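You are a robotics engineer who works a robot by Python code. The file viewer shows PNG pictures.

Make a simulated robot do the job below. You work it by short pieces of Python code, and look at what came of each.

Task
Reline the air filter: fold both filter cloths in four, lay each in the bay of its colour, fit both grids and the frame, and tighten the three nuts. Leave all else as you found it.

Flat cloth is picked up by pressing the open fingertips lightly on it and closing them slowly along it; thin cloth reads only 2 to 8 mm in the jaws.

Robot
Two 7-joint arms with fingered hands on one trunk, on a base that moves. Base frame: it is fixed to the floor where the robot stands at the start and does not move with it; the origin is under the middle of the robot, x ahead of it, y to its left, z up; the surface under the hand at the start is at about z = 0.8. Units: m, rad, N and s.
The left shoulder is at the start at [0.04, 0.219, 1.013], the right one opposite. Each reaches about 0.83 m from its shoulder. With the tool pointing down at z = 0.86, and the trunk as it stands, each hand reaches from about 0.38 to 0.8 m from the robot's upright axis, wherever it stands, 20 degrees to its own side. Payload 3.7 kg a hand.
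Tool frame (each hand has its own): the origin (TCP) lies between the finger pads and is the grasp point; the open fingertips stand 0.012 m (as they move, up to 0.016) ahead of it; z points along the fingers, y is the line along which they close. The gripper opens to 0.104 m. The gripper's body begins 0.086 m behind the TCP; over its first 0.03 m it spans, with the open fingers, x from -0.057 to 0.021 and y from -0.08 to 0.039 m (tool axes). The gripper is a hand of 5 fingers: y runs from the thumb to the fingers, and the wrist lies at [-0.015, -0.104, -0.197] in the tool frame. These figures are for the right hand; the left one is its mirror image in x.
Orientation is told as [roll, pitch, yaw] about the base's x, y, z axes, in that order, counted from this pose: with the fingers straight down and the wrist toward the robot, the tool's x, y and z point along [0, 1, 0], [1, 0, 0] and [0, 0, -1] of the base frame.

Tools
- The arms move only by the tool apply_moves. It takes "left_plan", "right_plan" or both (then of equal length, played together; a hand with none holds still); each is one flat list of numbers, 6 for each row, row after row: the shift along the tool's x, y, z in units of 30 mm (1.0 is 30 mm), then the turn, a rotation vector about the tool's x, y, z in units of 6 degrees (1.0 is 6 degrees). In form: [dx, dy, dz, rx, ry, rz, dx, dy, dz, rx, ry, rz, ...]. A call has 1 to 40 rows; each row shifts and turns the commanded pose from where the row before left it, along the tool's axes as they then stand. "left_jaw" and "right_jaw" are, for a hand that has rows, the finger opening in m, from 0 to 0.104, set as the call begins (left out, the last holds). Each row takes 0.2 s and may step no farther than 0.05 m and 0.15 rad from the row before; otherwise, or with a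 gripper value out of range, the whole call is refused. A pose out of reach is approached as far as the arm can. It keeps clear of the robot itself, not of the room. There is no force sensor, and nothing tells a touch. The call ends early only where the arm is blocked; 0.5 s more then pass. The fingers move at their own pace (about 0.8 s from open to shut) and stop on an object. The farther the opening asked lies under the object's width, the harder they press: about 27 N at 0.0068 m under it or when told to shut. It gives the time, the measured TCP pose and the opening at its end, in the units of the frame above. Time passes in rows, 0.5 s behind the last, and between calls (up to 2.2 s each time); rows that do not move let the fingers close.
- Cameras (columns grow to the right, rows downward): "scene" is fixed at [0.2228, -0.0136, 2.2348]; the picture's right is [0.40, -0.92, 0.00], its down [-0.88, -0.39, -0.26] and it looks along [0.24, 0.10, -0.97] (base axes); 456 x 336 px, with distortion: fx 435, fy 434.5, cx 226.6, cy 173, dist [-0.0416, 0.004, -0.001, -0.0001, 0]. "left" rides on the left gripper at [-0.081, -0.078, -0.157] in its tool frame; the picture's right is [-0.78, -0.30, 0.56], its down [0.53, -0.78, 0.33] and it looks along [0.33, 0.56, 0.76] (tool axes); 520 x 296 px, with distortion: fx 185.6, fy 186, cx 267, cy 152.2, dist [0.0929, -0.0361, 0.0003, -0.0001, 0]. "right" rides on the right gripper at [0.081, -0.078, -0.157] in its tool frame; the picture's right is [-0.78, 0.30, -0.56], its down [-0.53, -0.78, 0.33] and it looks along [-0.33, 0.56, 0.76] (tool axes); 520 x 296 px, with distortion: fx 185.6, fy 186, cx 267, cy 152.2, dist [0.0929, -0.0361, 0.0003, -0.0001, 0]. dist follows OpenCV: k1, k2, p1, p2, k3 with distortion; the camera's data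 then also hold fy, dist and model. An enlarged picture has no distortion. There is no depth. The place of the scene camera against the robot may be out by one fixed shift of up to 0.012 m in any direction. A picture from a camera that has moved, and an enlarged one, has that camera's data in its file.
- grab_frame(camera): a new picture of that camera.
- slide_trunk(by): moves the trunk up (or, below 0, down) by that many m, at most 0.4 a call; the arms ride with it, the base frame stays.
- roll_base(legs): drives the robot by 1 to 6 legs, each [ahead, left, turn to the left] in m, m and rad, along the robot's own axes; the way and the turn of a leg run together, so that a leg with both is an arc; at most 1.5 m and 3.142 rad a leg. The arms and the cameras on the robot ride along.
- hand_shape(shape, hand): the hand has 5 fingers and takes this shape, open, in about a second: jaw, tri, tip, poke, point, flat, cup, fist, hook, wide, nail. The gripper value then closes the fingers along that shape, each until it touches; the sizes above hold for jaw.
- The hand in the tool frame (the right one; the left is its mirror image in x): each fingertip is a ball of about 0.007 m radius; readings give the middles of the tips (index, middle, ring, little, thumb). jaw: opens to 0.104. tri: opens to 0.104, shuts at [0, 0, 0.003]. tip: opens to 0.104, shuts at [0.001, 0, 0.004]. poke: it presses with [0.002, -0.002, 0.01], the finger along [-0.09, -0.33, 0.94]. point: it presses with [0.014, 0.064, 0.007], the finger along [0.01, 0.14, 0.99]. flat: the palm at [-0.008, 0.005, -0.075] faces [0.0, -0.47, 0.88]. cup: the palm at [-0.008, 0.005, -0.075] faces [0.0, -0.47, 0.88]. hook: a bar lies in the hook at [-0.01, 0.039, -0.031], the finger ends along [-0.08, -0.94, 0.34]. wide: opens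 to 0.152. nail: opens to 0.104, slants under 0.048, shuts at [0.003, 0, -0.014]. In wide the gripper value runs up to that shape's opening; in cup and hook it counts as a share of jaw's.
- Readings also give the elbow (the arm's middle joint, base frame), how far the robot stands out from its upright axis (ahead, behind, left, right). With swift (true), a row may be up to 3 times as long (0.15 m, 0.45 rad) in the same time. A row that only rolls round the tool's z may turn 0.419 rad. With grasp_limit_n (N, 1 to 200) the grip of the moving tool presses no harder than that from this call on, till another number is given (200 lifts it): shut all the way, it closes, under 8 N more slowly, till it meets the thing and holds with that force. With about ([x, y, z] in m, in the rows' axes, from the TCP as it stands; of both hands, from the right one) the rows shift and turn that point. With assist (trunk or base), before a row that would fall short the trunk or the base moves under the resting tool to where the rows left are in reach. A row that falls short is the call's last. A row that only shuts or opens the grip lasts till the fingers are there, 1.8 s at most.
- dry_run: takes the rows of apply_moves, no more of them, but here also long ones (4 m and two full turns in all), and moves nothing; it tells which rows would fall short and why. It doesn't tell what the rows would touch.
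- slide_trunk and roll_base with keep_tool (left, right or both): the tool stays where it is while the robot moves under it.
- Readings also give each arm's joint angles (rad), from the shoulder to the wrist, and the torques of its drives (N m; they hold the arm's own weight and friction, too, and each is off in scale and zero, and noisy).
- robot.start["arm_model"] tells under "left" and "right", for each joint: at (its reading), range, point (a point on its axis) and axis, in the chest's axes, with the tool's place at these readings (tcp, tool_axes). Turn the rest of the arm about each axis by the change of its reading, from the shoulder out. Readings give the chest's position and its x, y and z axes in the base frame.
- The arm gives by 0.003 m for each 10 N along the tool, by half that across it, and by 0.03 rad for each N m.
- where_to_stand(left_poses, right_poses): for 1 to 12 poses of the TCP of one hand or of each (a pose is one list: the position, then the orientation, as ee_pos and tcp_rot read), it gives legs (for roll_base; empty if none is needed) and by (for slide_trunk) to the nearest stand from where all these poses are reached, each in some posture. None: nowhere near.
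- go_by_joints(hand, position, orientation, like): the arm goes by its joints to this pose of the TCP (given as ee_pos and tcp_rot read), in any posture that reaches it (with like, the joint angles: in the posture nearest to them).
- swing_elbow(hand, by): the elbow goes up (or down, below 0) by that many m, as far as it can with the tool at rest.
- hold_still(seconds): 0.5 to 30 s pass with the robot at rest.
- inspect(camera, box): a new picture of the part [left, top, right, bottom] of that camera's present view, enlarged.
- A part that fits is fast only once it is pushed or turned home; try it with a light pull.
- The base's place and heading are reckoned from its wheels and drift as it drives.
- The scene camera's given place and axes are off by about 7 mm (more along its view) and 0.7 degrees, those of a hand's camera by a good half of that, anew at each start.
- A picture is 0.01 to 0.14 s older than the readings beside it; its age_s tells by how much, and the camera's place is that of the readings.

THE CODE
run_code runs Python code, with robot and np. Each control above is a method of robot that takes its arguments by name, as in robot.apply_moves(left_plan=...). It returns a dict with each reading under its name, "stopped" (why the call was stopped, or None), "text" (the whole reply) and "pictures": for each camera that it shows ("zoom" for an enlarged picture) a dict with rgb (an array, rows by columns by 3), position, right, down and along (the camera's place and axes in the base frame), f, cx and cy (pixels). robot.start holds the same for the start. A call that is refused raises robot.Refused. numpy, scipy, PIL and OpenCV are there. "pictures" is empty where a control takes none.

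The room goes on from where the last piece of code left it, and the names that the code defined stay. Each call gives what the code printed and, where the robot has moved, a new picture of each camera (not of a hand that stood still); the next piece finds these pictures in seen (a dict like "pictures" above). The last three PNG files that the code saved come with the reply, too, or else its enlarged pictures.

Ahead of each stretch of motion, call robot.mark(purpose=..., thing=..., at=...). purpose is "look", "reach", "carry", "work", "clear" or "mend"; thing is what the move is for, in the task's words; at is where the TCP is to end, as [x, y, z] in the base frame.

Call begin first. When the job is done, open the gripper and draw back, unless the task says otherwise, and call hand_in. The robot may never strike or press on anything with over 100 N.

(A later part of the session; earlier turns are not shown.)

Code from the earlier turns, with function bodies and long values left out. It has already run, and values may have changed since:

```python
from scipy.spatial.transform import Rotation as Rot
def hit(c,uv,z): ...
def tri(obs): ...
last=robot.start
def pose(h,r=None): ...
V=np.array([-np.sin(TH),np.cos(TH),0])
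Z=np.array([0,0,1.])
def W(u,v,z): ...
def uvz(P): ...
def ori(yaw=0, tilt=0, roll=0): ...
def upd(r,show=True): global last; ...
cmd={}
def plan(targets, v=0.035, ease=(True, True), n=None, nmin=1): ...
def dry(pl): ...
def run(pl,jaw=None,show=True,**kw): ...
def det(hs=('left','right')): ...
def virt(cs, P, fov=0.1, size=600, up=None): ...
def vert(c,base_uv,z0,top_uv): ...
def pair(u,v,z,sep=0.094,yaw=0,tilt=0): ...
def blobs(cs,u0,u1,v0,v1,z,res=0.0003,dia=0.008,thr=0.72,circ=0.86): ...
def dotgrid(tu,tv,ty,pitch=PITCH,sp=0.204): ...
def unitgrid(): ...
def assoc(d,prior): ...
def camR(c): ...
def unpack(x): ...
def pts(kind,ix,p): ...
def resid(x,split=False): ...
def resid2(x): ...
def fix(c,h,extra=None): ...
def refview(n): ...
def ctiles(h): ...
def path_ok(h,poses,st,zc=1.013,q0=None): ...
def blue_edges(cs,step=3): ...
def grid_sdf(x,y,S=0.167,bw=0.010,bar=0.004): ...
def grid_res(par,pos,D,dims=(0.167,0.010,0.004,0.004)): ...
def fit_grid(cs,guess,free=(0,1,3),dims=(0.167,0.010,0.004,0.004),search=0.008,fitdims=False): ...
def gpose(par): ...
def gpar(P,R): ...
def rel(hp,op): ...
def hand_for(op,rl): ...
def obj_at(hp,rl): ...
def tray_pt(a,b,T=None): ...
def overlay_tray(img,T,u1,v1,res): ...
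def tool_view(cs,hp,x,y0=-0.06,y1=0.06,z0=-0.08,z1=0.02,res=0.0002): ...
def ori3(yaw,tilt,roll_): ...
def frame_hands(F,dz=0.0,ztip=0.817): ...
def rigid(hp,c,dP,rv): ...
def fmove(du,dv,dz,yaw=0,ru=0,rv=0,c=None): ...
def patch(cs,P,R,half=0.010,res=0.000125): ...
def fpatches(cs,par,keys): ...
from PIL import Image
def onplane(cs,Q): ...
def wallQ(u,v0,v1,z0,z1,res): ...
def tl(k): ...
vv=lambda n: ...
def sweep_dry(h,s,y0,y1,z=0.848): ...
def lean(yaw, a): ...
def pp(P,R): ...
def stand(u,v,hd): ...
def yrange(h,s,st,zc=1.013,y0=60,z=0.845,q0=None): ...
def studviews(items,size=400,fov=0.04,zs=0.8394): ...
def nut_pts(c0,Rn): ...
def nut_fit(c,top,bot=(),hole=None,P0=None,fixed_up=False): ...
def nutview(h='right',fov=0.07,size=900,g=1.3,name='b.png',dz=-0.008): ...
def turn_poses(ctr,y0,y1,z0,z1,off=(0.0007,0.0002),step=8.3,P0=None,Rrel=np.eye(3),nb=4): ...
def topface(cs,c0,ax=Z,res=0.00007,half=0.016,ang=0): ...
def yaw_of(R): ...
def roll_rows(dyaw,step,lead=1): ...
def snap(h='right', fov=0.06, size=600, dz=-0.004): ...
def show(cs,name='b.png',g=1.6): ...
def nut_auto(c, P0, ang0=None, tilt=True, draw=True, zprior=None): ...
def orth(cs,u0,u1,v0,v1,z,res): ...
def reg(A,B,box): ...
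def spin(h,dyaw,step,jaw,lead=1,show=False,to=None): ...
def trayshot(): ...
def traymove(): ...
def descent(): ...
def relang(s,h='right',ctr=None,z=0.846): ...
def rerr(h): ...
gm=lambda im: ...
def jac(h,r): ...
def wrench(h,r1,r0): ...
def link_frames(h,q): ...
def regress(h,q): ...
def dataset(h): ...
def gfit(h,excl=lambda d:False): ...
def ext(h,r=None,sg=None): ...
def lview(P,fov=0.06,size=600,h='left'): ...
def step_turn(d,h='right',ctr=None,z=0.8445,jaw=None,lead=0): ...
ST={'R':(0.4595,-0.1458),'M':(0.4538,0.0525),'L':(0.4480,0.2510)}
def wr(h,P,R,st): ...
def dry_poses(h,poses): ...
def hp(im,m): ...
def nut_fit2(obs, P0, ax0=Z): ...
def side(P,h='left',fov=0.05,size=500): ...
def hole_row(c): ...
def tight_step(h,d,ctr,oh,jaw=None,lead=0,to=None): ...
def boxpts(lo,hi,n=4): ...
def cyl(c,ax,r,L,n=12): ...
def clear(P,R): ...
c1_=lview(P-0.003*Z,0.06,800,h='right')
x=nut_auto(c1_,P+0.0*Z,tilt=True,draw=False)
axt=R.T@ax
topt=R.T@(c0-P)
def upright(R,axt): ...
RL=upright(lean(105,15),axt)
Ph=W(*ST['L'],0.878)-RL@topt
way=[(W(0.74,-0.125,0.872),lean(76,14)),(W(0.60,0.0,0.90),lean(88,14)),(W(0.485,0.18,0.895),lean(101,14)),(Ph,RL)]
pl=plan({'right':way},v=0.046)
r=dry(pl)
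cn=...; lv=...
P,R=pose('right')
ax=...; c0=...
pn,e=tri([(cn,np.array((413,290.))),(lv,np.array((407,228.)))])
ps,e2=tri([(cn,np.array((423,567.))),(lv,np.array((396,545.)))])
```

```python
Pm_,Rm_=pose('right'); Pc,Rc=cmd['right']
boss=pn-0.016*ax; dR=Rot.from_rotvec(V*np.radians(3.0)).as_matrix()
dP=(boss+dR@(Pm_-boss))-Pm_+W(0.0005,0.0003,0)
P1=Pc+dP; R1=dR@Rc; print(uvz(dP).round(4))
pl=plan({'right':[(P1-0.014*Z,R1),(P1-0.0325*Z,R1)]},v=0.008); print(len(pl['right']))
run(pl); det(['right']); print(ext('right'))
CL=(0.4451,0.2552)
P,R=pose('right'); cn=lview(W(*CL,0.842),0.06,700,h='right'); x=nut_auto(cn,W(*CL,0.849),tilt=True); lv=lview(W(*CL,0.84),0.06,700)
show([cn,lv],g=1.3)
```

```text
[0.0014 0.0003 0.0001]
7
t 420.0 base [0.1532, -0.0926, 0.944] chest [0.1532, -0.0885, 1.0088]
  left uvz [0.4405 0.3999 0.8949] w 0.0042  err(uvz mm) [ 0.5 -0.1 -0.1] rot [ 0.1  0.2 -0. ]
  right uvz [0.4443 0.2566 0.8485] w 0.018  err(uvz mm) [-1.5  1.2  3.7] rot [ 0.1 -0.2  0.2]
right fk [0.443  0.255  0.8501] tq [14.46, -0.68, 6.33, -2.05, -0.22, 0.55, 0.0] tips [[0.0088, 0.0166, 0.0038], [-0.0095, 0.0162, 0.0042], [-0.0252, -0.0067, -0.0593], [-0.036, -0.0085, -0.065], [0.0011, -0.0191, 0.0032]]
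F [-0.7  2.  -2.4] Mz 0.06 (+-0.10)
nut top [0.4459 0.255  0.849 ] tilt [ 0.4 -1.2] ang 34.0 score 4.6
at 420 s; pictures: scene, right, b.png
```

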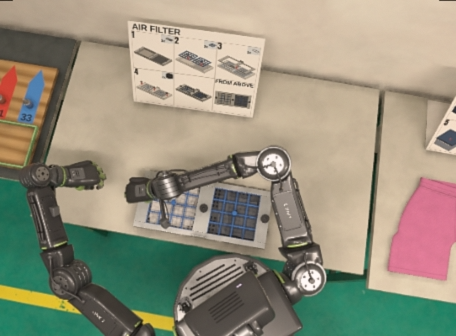

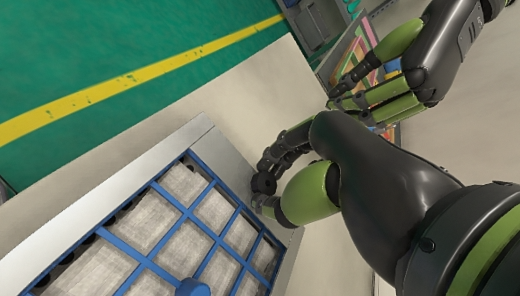

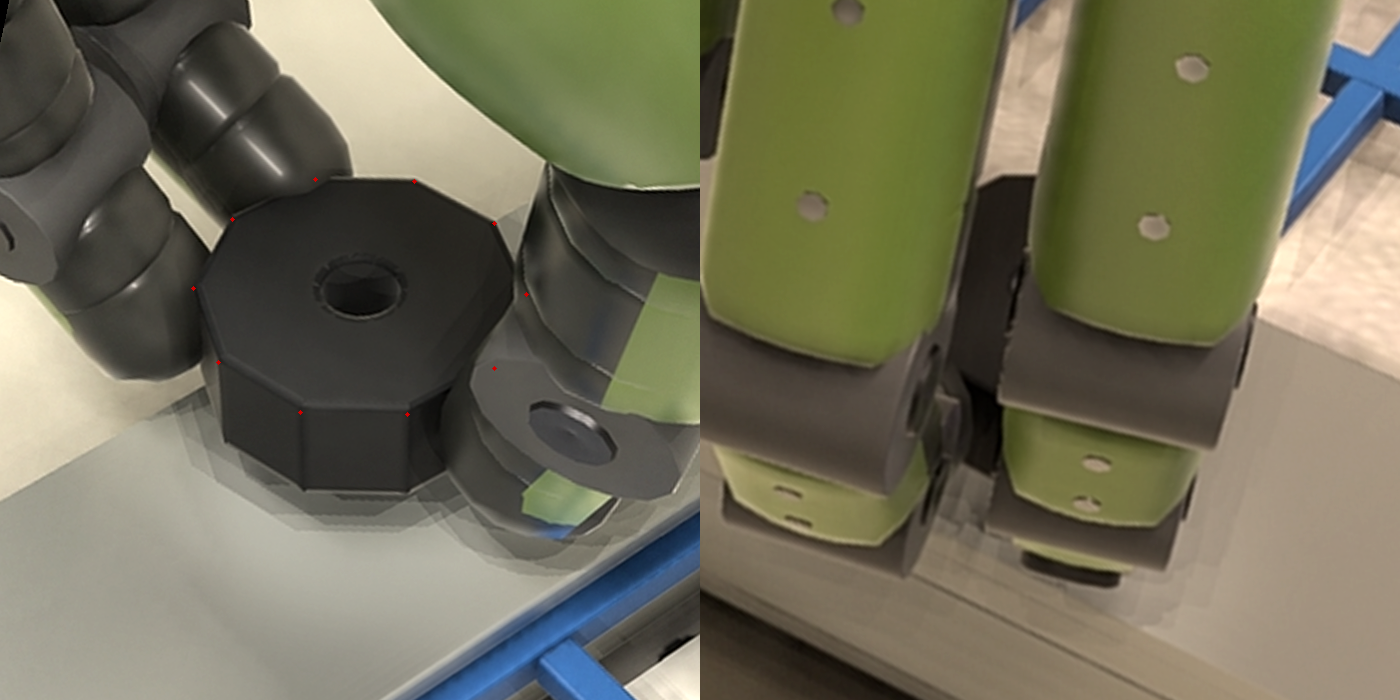

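```python
cmd['right']=(cmd['right'][0]+W(-0.0013,0.0008,0.003),cmd['right'][1])
Pr,Rr=cmd['right']; PRs=W(0.500,0.0590,0.839); YL=105
n=24
pr=plan({'right':[(Pr+0.03*Z,Rr),(W(0.47,0.19,0.895),lean(100,4)),(W(0.495,0.085,0.89),ori(94)),(PRs+0.035*Z,ori(92))]},n=12)['right']
pr=[cmd['right']]*2+pr; pr+=[pr[-1]]*(n-len(pr))
pl_=plan({'left':[(W(0.44,0.39,0.895),ori(-15)),(W(0.443,0.32,0.892),ori(50)),(W(*CL,0.882),ori(YL))]},n=n)['left']
pl={'right':pr,'left':pl_}
print(max(np.abs(Rot.from_matrix(a[1].T@b[1]).magnitude()) for a,b in zip(pl_[:-1],pl_[1:])))
r=dry(pl)
if 'every row is in reach' in r['text']:
    robot.mark(purpose='reach',thing='third nut',at=[float(x) for x in W(*CL,0.847)])
    run(pl,jaw={'right':0.040})
    r=robot.hand_shape(shape='tri',hand='left'); upd(r,False); print(r['left_fingertips'])
    cn=lview(W(*CL,0.842),0.06,600,h='left'); xl=nut_auto(cn,W(*CL,0.849),tilt=True); P,R=pose('left'); print('in tool',(R.T@(W(*xl[:3])-P)).round(4))
    lv=lview(W(*CL,0.84),0.06,600,h='right'); xr=nut_auto(lv,W(*CL,0.849),tilt=True)
    show([cn,lv],g=1.3)
    dry_poses('left',[(W(*CL,0.847),ori(y)) for y in range(YL+15,-181,-15)])
```

```text
0.1320527099492748
every row is in reach
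left fingertips at the last pose, as now bent (base frame): [[0.375, 0.363, 0.878], [0.36, 0.355, 0.878], [0.346, 0.347, 0.882], [0.33, 0.342, 0.895], [0.379, 0.343, 0.879]]
right fingertips at the last pose, as now bent (base frame): [[0.46, 0.188, 0.869], [0.477, 0.193, 0.869], [0.499, 0.175, 0.932], [0.51, 0.176, 0.938], [0.477, 0.156, 0.869]]
t 426.0 base [0.1532, -0.0926, 0.944] chest [0.1543, -0.09, 1.0103]
  left uvz [0.4468 0.255  0.8821] w 0.0042  err(uvz mm) [ 1.7 -0.2  0.1] rot [0.1 0.3 0.2]
  right uvz [0.5001 0.0582 0.8733] w 0.0391  err(uvz mm) [ 0.1 -0.8 -0.7] rot [ 0.3  0.1 -0. ]
[[-0.0092, 0.0585, 0.0032], [0.0086, 0.0567, 0.0039], [0.0261, -0.006, -0.0521], [0.0353, -0.0088, -0.0574], [0.0001, -0.0583, 0.0013]]
nut top [0.4463 0.2543 0.8505] tilt [0.  2.7] ang 34.4 score 6.84
in tool [ 0.0006 -0.0004  0.0316]
nut top [0.4456 0.253  0.8498] tilt [ 1.5 -0. ] ang 33.4 score 7.72
left every row is in reach
at 427 s; pictures: scene, right, left, b.png
```

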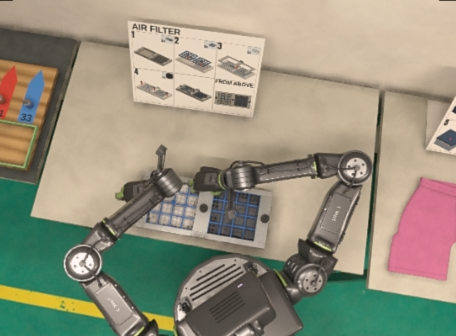

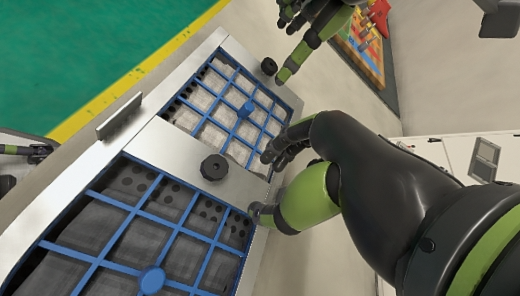

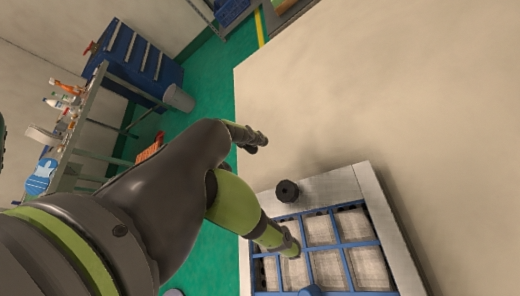

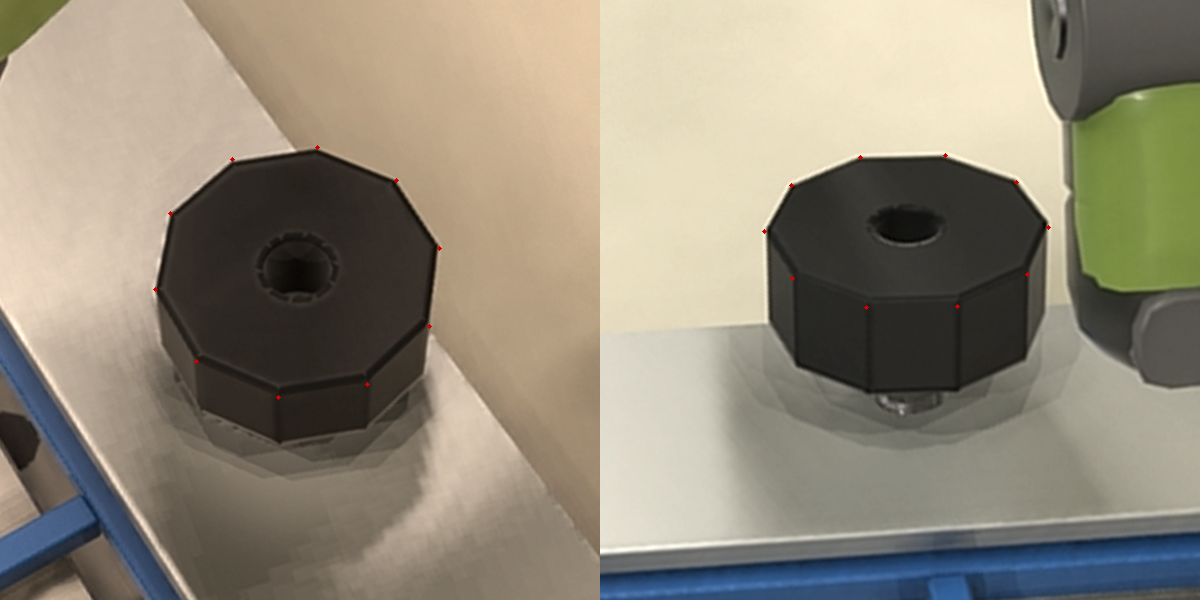

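```python
Pl=W(0.4446,0.2549,0.8468)
p=plan({'right':[(PRs+0.006*Z,ori(92)),(PRs-0.0055*Z,ori(92))],'left':[(Pl+0.012*Z,ori(YL)),(Pl,ori(YL))]},v=0.012)
p={h:[cmd[h]]+p[h] for h in p}; print(len(p['left']))
run(p,jaw={'right':0.004,'left':0.039}); print(ext('right'),ext('left'))
sa=snap('left',size=500); x=nut_auto(sa,W(*CL,0.849),tilt=False); P,R=pose('left'); it=R.T@(W(*x[:3])-P); print('in tool',it.round(4))
PL=W(0.4454,0.2546,0.84); sidesL=[side(PL,'right')]
rr=robot.dry_run(left_plan=roll_rows(-288,9.5,2)); print(rr['text'][:300])
show([sa,sidesL[0]],g=1.3)
```

```text
7
t 430.7 base [0.1532, -0.0926, 0.944] chest [0.1541, -0.0905, 1.0109]
  left uvz [0.4461 0.2531 0.8469] w 0.0404  err(uvz mm) [ 1.5 -1.8  0.1] rot [0.2 0.2 0.2]
  right uvz [0.4995 0.0592 0.84  ] w 0.0037  err(uvz mm) [-0.5  0.2  6.5] rot [ 0.4  0.1 -0. ]
F [ -1.3   3.5 -18.1] Mz 0.12 (+-0.10) F [ 2.5 -2.2  0. ] Mz 0.02 (+-0.10)
nut top [0.446  0.2549 0.8478] tilt [0. 0.] ang 35.5 score 6.88
in tool [-0.0004  0.0018 -0.0009]
left hand would fall short: row 34 (row 34: joint 6, 7 at its end (1 is at the shoulder); short by 0.001 m and 0.07 rad; another posture of the arm reaches the last pose; with assist the robot looks for a place from which the rows are in reach)
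left fingertips at the last pose, as now bent (base fra
at 431 s; pictures: scene, right, left, b.png
```

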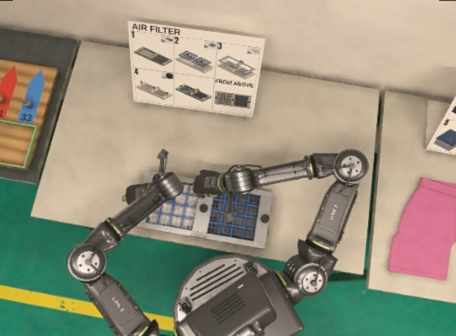

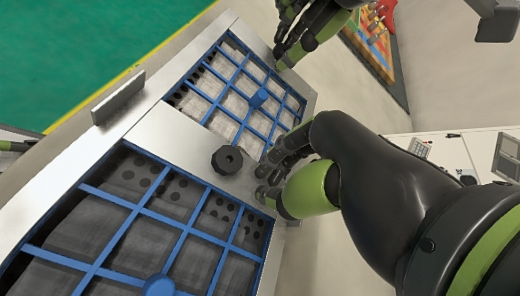

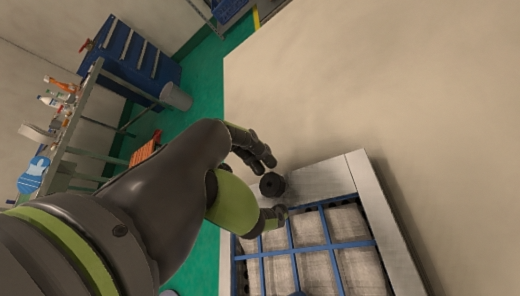

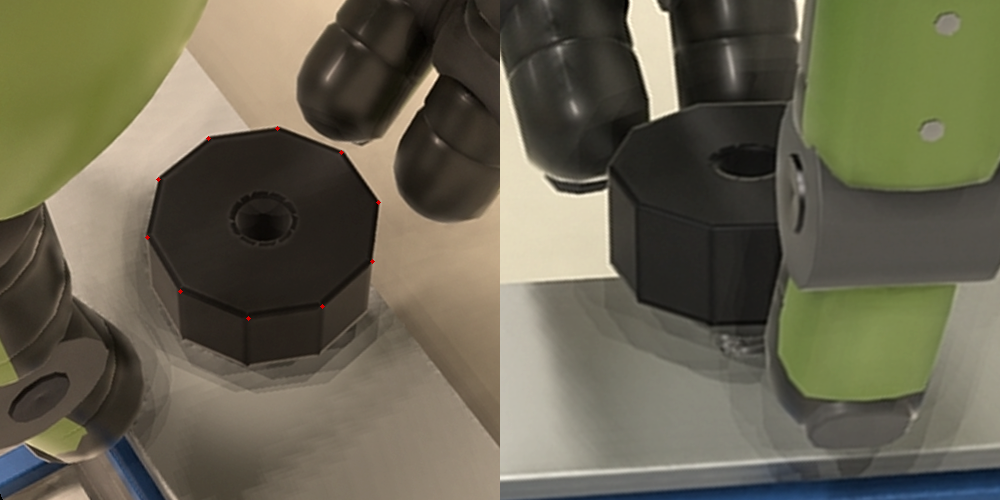

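```python
robot.mark(purpose='work',thing='third nut',at=[float(x) for x in W(*CL,0.843)])
P,R=cmd['left']; P1=P+W(-0.0003,0.0009,0)
rows=roll_rows(-252,9.5,3); rows[:3]=[float(a) for a in R.T@(P1-P)/0.03]; rows[14]=0.0013/0.03
r=robot.apply_moves(left_plan=rows,left_jaw=0.017); upd(r,False)
cmd['left']=(P1-0.0013*Z,R@Rot.from_euler('z',np.radians(252)).as_matrix())
def chkL(z):
    s=snap('left',size=450); x=nut_auto(s,W(*CL,z),tilt=False); P,R=pose('left')
    print('  rel',round((np.degrees(x[5])-yaw_of(cmd['left'][1]))%36,1),'in tool',(R.T@(W(*x[:3])-P)).round(4),ext('left'),rerr('left'),[last['left_fingertips'][i] for i in (0,1,4)],last['stopped'])
    sidesL.append(side(PL,'right')); print('  hole',hole_row(sidesL[-1])); return s
snaps=[chkL(0.848)]
PLc=P1.copy(); zc=0.8458
spin('left',252,18,0.039,1,to=np.r_[PLc[:2],zc]); spin('left',-252,9.5,0.017,2); snaps.append(chkL(0.8473))
show(snaps,'a.png',1.5); show(sidesL,'b.png',1.3)
```

```text
nut top [0.4455 0.2565 0.8497] tilt [0. 0.] ang 3.4 score 4.63
  rel 6.4 in tool [-0.0006  0.0004 -0.0041] F [ 2.7 -6.7  0.1] Mz 0.22 (+-0.09) [-0.1 -0.2  0.4] [[-0.0081, 0.015, 0.0031], [0.0085, 0.0159, 0.0028], [-0.0004, -0.0174, 0.0019]] None
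  hole (264.2, 174.4)
nut top [0.4453 0.2563 0.8478] tilt [0. 0.] ang 1.7 score 4.64
  rel 4.7 in tool [-0.0001  0.0012 -0.0015] F [ 1.2 -6.8  1.3] Mz 0.32 (+-0.09) [-0.3 -0.3  0.2] [[-0.009, 0.0161, 0.0046], [0.0082, 0.0154, 0.0028], [-0.0009, -0.0168, 0.0027]] None
  hole (260.7, 184.1)
at 450 s; pictures: scene, left, a.png, b.png
```

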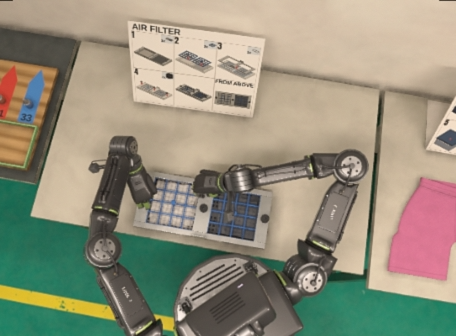

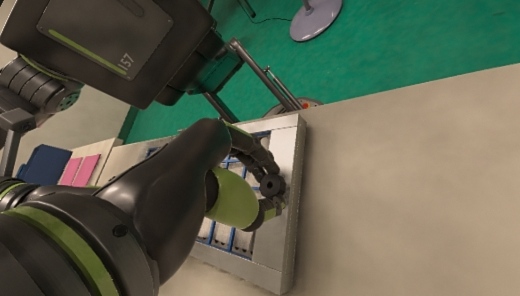

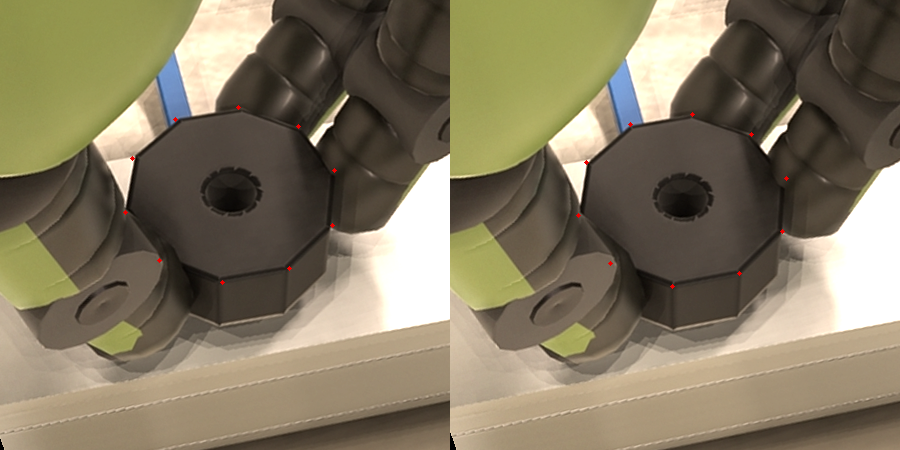

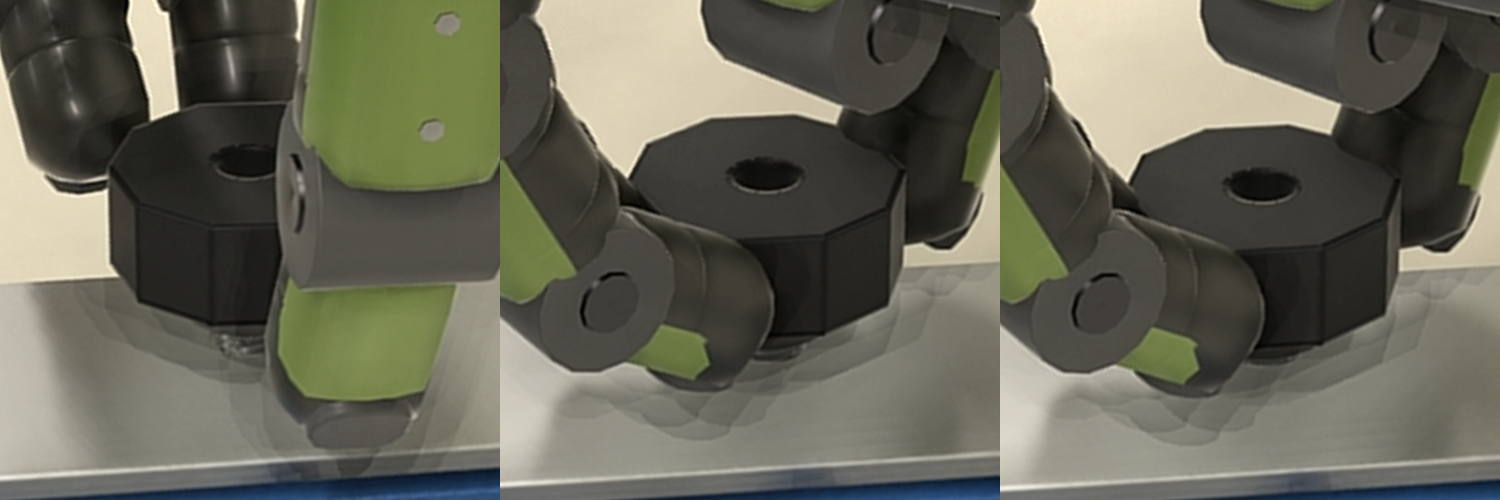

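```python
PLc=PLc+0.0005*V; snaps=[]
for k in range(4):
    zc-=0.00065
    spin('left',252,18,0.039,1,to=np.r_[PLc[:2],zc]); spin('left',-252,9.5,0.017,2); snaps.append(chkL(0.8473-0.0007*(k+1)))
    if last['stopped'] or abs(last['left_fingertips'][4][0])>0.0035: break
show(snaps,'a.png',1.5)
Image.fromarray(np.clip(np.hstack([c['rgb'][:,100:420] for c in sidesL[2:]])*1.4,0,255).astype(np.uint8)).save('b.png')
```

```text
nut top [0.4443 0.2568 0.8472] tilt [0. 0.] ang 0.9 score 4.67
  rel 3.9 in tool [-0.0012  0.0021 -0.002 ] F [-0.8 -4.2  1.3] Mz 0.12 (+-0.09) [-0.1 -0.4  0.6] [[-0.0087, 0.0158, 0.0029], [0.0085, 0.0169, 0.0031], [0.0007, -0.0162, 0.0016]] None
  hole (257.4, 195.5)
nut top [0.4465 0.2566 0.846 ] tilt [0. 0.] ang 3.7 score 4.69
  rel 6.7 in tool [ 0.0005 -0.0009 -0.0025] F [ 1.  -3.   3.7] Mz 0.25 (+-0.09) [-0.2 -0.2  0.8] [[-0.0093, 0.0164, 0.0039], [0.0103, 0.0159, 0.0027], [0.0015, -0.0168, 0.0028]] None
  hole (257.2, 202.4)
nut top [0.4463 0.2565 0.8462] tilt [0. 0.] ang 1.1 score 4.4
  rel 4.1 in tool [ 0.001   0.0001 -0.003 ] F [-0.7 -4.6  2.5] Mz 0.10 (+-0.09) [-0.2 -0.2  0.4] [[-0.0083, 0.0156, 0.0034], [0.0094, 0.0172, 0.0032], [0.0001, -0.0163, 0.0013]] None
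  hole (256.2, 208.5)
nut top [0.4452 0.2571 0.847 ] tilt [0. 0.] ang 14.3 score 4.35
  rel 17.3 in tool [-0.0012  0.0001 -0.0042] F [ 3.6 -2.5  1.7] Mz 0.01 (+-0.09) [-0.1  0.2  1. ] [[-0.0073, 0.0167, 0.0046], [0.0087, 0.0165, 0.0036], [-0.0014, -0.019, 0.0035]] None
  hole (257.0, 214.1)
at 499 s; pictures: scene, a.png, b.png
```

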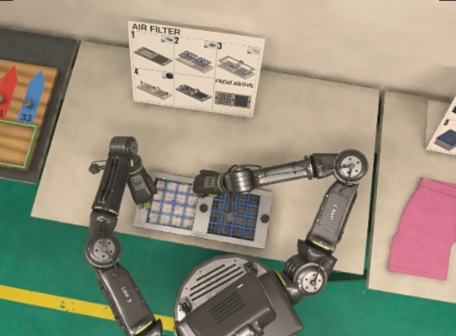

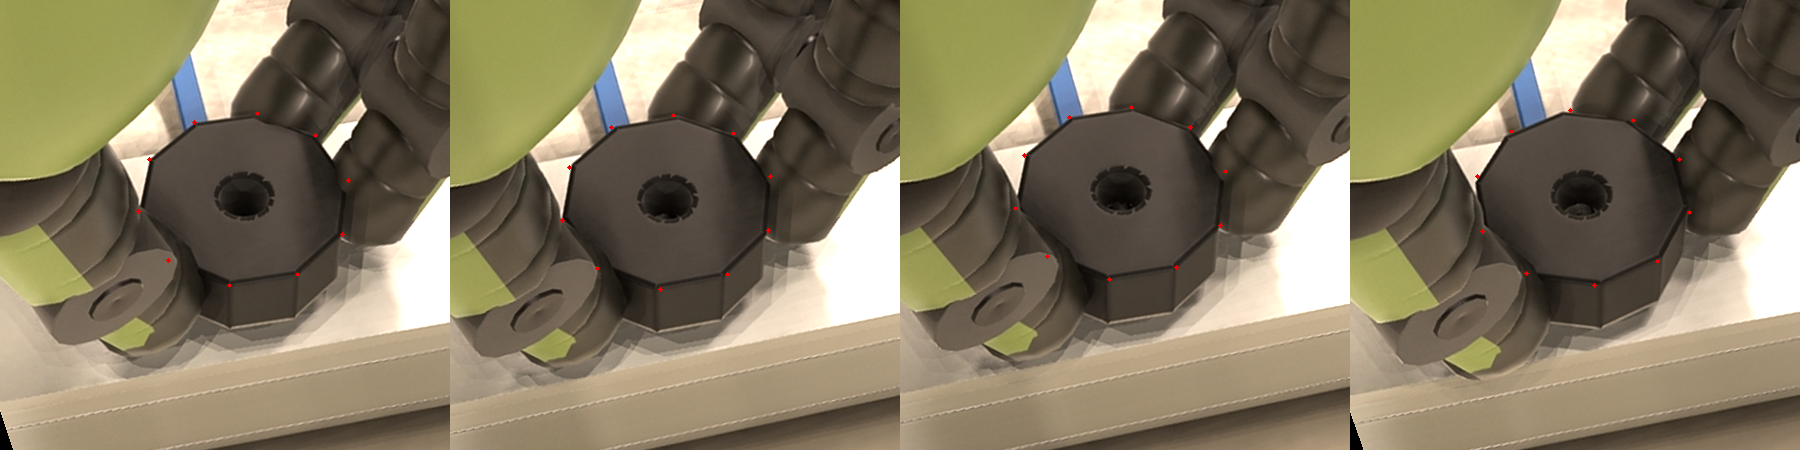

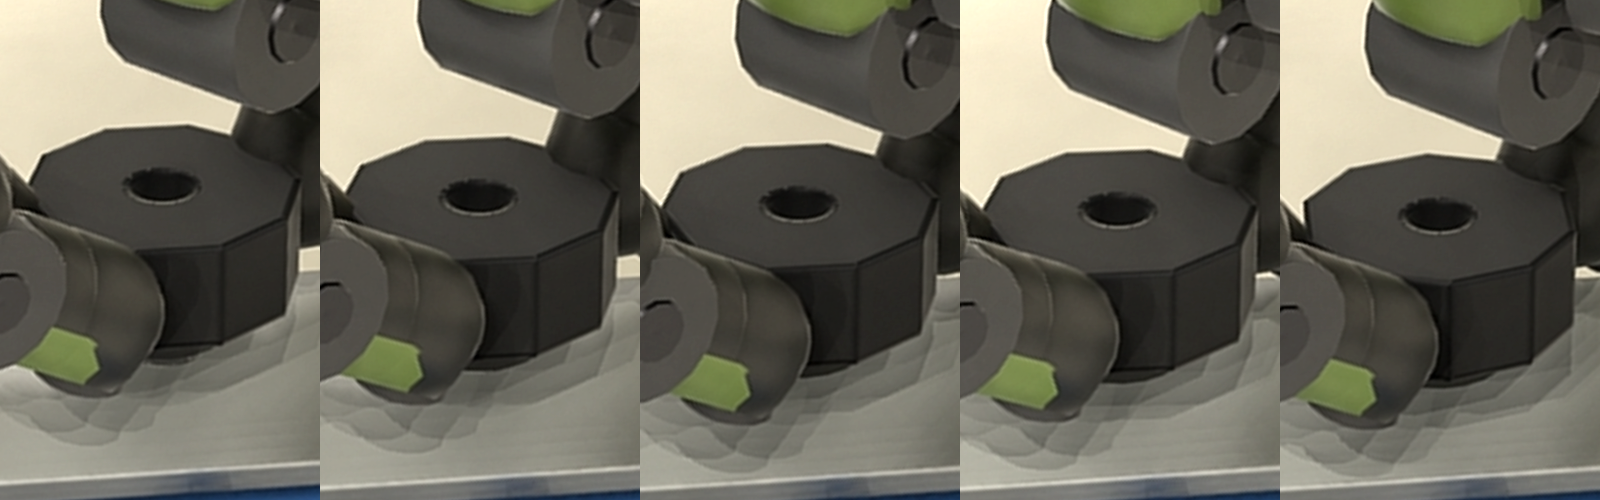

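```python
spin('left',150,18,0.038,1,to=np.r_[PLc[:2],0.8432])
sa=snap('left',size=450); x=nut_auto(sa,W(*CL,0.8448),tilt=False); P,R=pose('left'); it=R.T@(W(*x[:3])-P); print('in tool',it.round(4),'rel',(np.degrees(x[5])-yaw_of(cmd['left'][1]))%36,ext('left'),rerr('left'))
P,R=cmd['left']; d=np.clip(it-np.array([-0.0005,0,-0.002]),-0.003,0.003); Pc=P+R@(d*[0.9,0.8,0.6])
CL2=(0.4455,0.2555)
S1=[sa];S2=[side(W(*CL2,0.84),'right',size=450)]
for i,d in enumerate((-20,-15,-12)):
    s,sv_,x=tight_step('left',d,CL2,'right',jaw=0.009 if i==0 else None,lead=2 if i==0 else 0,to=Pc if i==0 else None); S1.append(s); S2.append(sv_)
    t=last['left_fingertips']
    if t[4][0]>0.005 or min(t[0][1],t[1][1])<0.010: break
Image.fromarray(np.clip(np.vstack([np.hstack([c['rgb'] for c in S]) for S in (S1,S2)])*1.5,0,255).astype(np.uint8)).save('b.png')
```

```text
nut top [0.4439 0.2539 0.8448] tilt [0. 0.] ang 19.0 score 6.76
in tool [-0.0024 -0.0021 -0.0005] rel 16.02977030002887 F [ 5.4 -2.6 -6.6] Mz 0.03 (+-0.10) [-0.1  0.1  0.7]
nut top [0.4435 0.2534 0.8455] tilt [0. 0.] ang 16.4 score 3.54
  yaw -17 [ 0.2 -0.   0.7] F [ 2.1 -4.1 -0.8] Mz -0.26 (+-0.11) w 0.0189 [[-0.0099, 0.0156, 0.0028], [0.0098, 0.0154, 0.0023], [-0.0058, -0.015, 0.0018]]
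nut top [0.4441 0.2539 0.8458] tilt [0. 0.] ang 8.7 score 3.3
  yaw -32 [0.  0.1 0.9] F [ 4.7 -2.8 -0.6] Mz -0.33 (+-0.10) w 0.0186 [[-0.0089, 0.0148, 0.0025], [0.0109, 0.0163, 0.0028], [-0.0046, -0.0139, 0.0026]]
nut top [0.4436 0.2552 0.8457] tilt [0. 0.] ang 32.9 score 3.41
  yaw -44 [-0.2 -0.2  1.4] F [ 3.1 -3.6  2.9] Mz -0.51 (+-0.10) w 0.0184 [[-0.0097, 0.014, 0.0026], [0.0088, 0.0156, 0.0028], [-0.005, -0.015, 0.0016]]
at 506 s; pictures: scene, left, b.png
```

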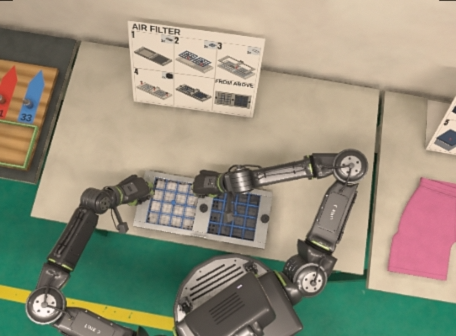

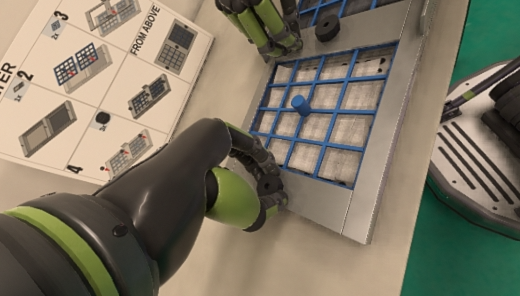

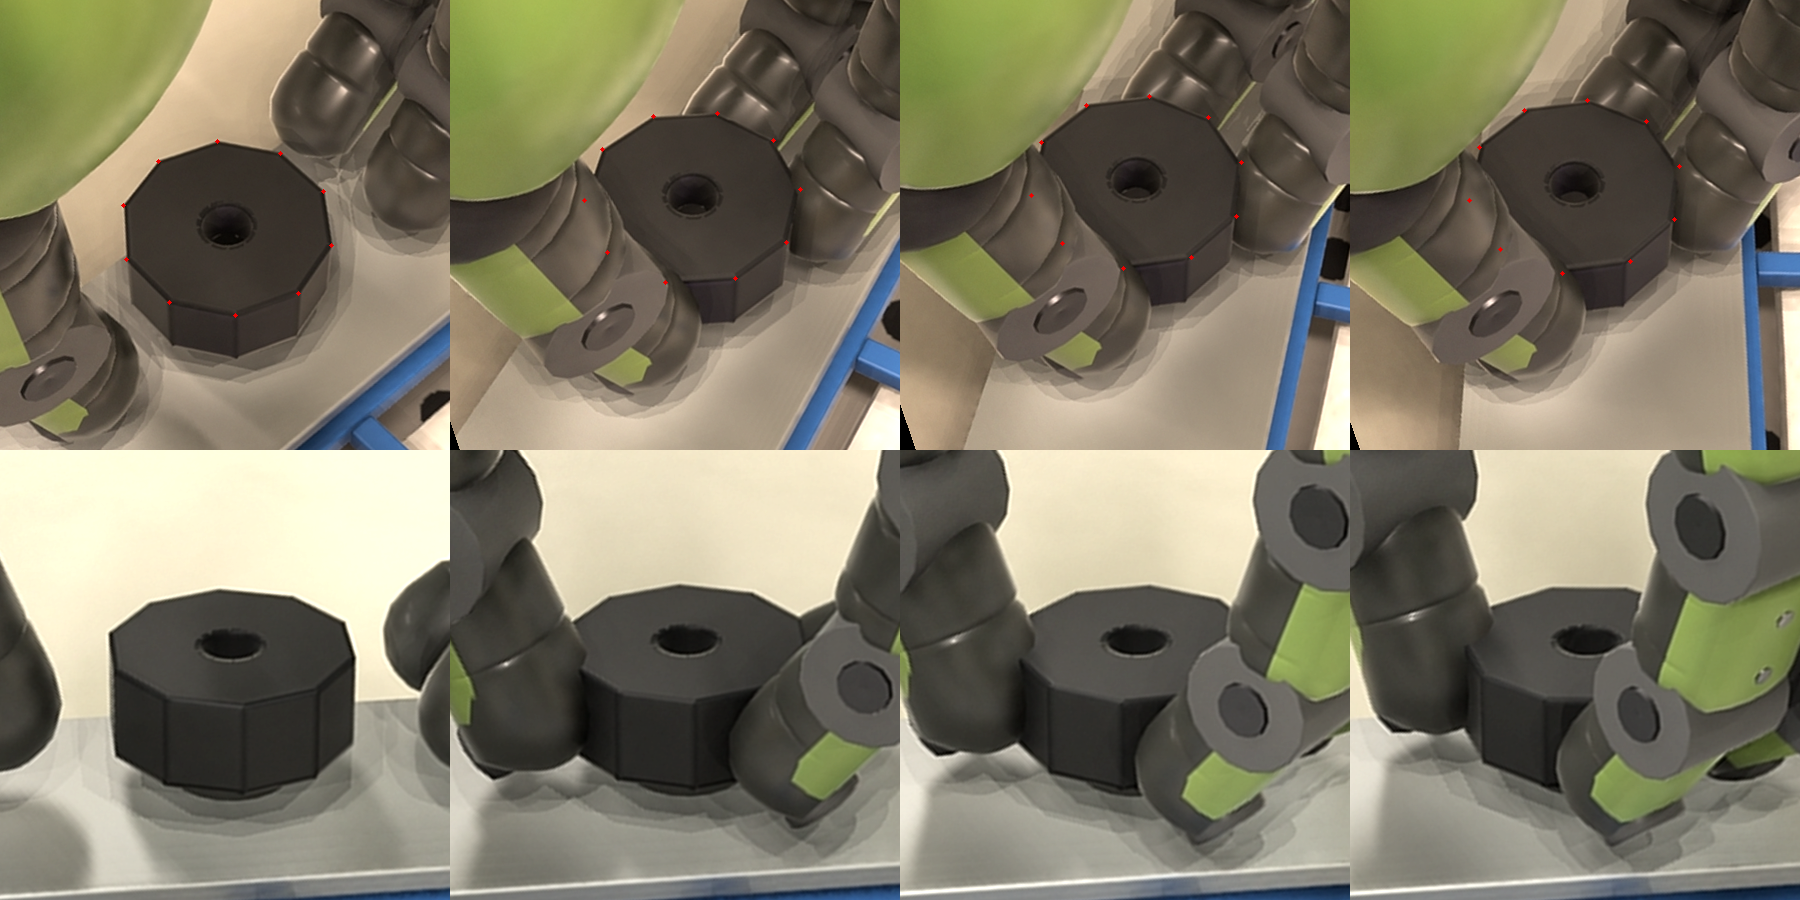

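```python
S1=S1[-1:];S2=S2[-1:]
for i,d in enumerate((-8,-6)):
    s,sv_,x=tight_step('left',d,CL2,'right'); S1.append(s); S2.append(sv_)
    t=last['left_fingertips']
    if t[4][0]>-0.003 or min(t[0][1],t[1][1])<0.0115: break
Image.fromarray(np.clip(np.vstack([np.hstack([c['rgb'] for c in S]) for S in (S1,S2)])*1.5,0,255).astype(np.uint8)).save('b.png')
```

```text
nut top [0.4452 0.2549 0.8435] tilt [0. 0.] ang 33.5 score 2.42
  yaw -52 [-0.6  0.1  1.1] F [11.7  1.2  0.6] Mz -0.27 (+-0.10) w 0.0178 [[-0.0078, 0.0098, 0.002], [0.008, 0.017, 0.0032], [-0.0028, -0.0157, 0.0018]]
at 507 s; pictures: scene, left, b.png
```

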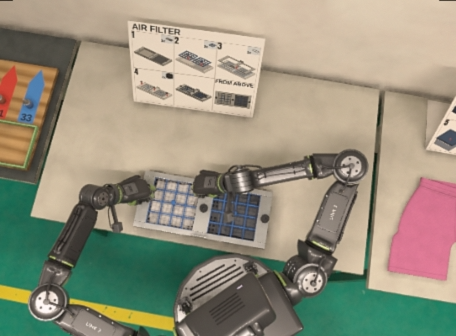

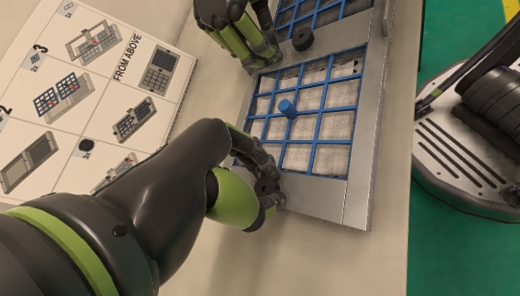

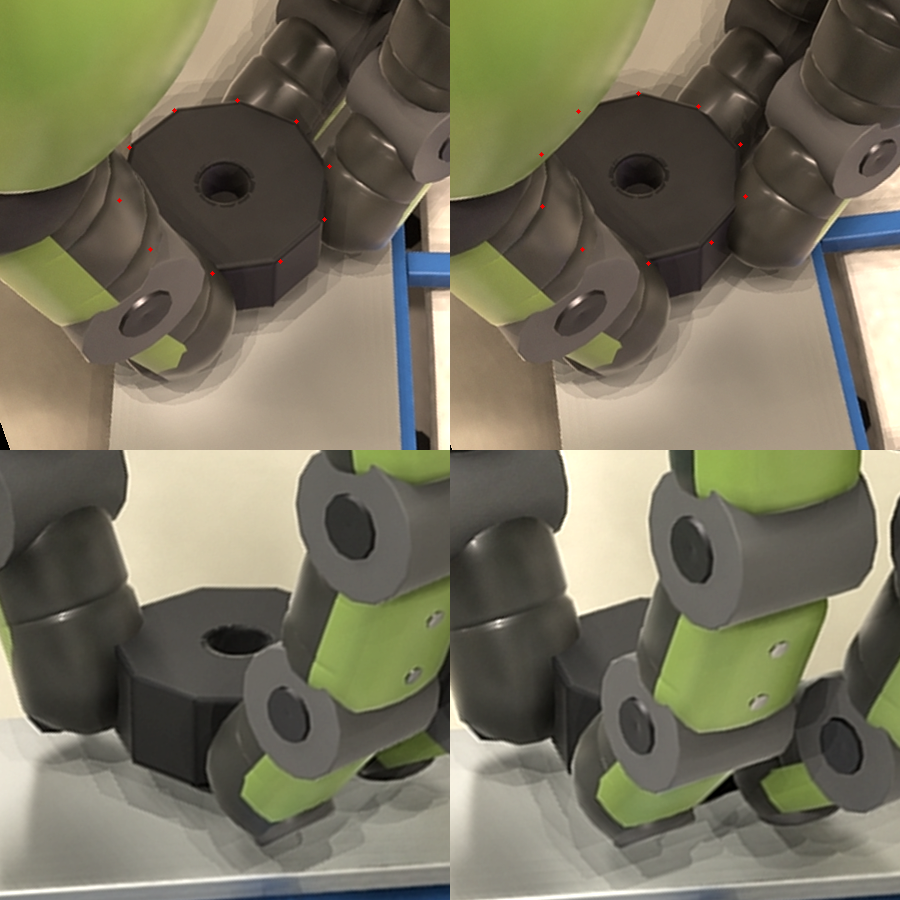

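```python
spin('left',62,18,0.037,1)
sa=snap('left',size=450); x=nut_auto(sa,W(*CL2,0.8448),tilt=False); P,R=pose('left'); it=R.T@(W(*x[:3])-P); print('in tool',it.round(4),'rel',(np.degrees(x[5])-yaw_of(cmd['left'][1]))%36,ext('left'),rerr('left'))
P,R=cmd['left']; d=np.clip(it-np.array([-0.0018,0,-0.002]),-0.003,0.003); Pc=P+R@(d*[0.9,0.8,0.6])
S1=[sa];S2=[side(W(*CL2,0.84),'right',size=450)]
for i,d in enumerate((-22,-13,-10,-8)):
    s,sv_,x=tight_step('left',d,CL2,'right',jaw=0.008 if i==0 else None,lead=2 if i==0 else 0,to=Pc if i==0 else None); S1.append(s); S2.append(sv_)
    t=last['left_fingertips']
    if t[4][0]>0.002 or min(t[0][1],t[1][1])<0.0105: break
Image.fromarray(np.clip(np.vstack([np.hstack([c['rgb'][:,45:405] for c in S]) for S in (S1,S2)])*1.5,0,255).astype(np.uint8)).save('b.png')
```

```text
nut top [0.4454 0.2531 0.8456] tilt [0. 0.] ang 26.7 score 6.23
in tool [-0.0006  0.0014 -0.0029] rel 16.660679845366623 F [ 2.  -0.9 -3.4] Mz -0.07 (+-0.09) [ 0.3 -0.2  0.5]
nut top [0.4446 0.2539 0.8454] tilt [0. 0.] ang 32.6 score 3.66
  yaw -12 [-0.1 -0.1  0.7] F [ 0.8 -3.8 -0.2] Mz -0.09 (+-0.10) w 0.018 [[-0.0089, 0.0164, 0.004], [0.009, 0.0147, 0.0033], [-0.0049, -0.0167, 0.002]]
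nut top [0.4437 0.2541 0.846 ] tilt [0. 0.] ang 29.5 score 3.55
  yaw -25 [-0.   0.1  1.3] F [ 1.6 -3.7 -0.2] Mz -0.44 (+-0.10) w 0.0181 [[-0.009, 0.0162, 0.0023], [0.0102, 0.0136, 0.0018], [-0.0072, -0.0163, 0.0019]]
nut top [0.4442 0.2545 0.8444] tilt [0. 0.] ang 21.2 score 3.57
  yaw -35 [-0.2 -0.3  1.3] F [ 0.2 -5.3  0.3] Mz -0.49 (+-0.10) w 0.0181 [[-0.009, 0.0162, 0.0023], [0.0112, 0.013, 0.0034], [-0.0072, -0.016, 0.0018]]
nut top [0.4445 0.2546 0.8454] tilt [0. 0.] ang 14.5 score 3.39
  yaw -43 [-0.2 -0.4  1.8] F [-0.6 -4.6  1.1] Mz -0.58 (+-0.10) w 0.0181 [[-0.0092, 0.0178, 0.0025], [0.0112, 0.013, 0.0034], [-0.0072, -0.016, 0.0018]]
at 513 s; pictures: scene, left, b.png
```

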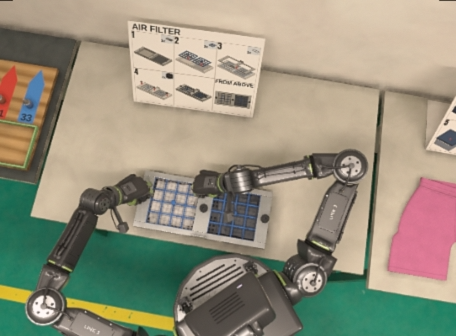

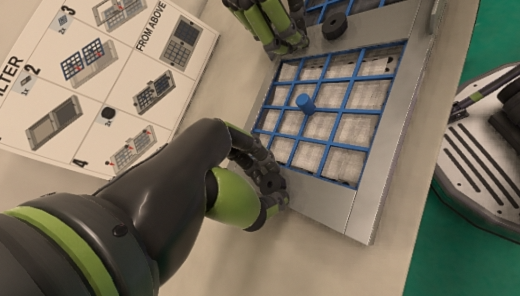

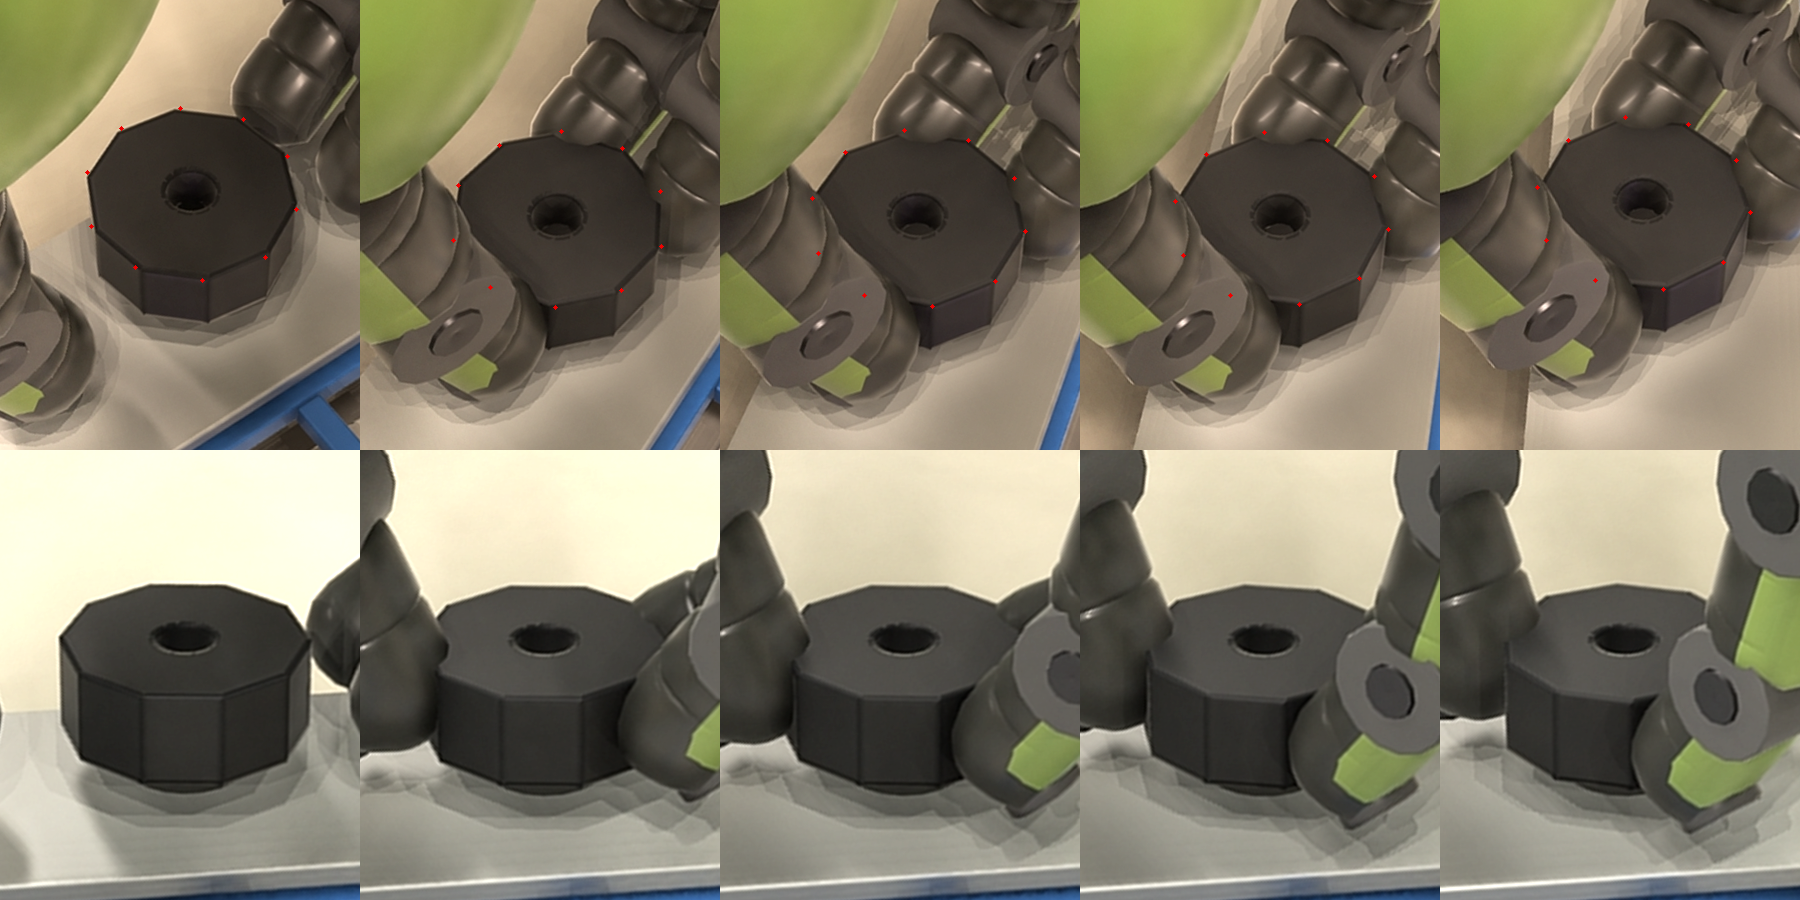

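```python
S1=S1[-1:];S2=S2[-1:]
for i,d in enumerate((-8,-8,-8,-8)):
    s,sv_,x=tight_step('left',d,CL2,'right'); S1.append(s); S2.append(sv_)
    t=last['left_fingertips']
    if t[4][0]>-0.004 or min(t[0][1],t[1][1])<0.0105: break
Image.fromarray(np.clip(np.vstack([np.hstack([c['rgb'][:,45:405] for c in S]) for S in (S1,S2)])*1.5,0,255).astype(np.uint8)).save('b.png')
```

```text
nut top [0.4434 0.2557 0.8466] tilt [0. 0.] ang 10.9 score 3.45
  yaw -51 [ 0.  -0.4  1.8] F [-1.8 -6.2  1.9] Mz -0.64 (+-0.10) w 0.0181 [[-0.0092, 0.0178, 0.0025], [0.0112, 0.013, 0.0034], [-0.0072, -0.016, 0.0018]]
nut top [0.4435 0.2559 0.846 ] tilt [0. 0.] ang 12.9 score 2.61
  yaw -59 [-0.2 -0.2  1.1] F [ 5.6 -1.4 -0.4] Mz -0.32 (+-0.09) w 0.0179 [[-0.0075, 0.0133, 0.0017], [0.0076, 0.0161, 0.0039], [-0.0056, -0.0153, 0.0019]]
nut top [0.4438 0.2558 0.8449] tilt [0. 0.] ang 13.7 score 2.17
  yaw -67 [-0.5 -0.   0.5] F [15.4  2.5  0.4] Mz -0.07 (+-0.09) w 0.0182 [[-0.0078, 0.0092, 0.0016], [0.0099, 0.0179, 0.0042], [-0.0038, -0.0128, 0.0004]]
at 515 s; pictures: scene, left, b.png
```

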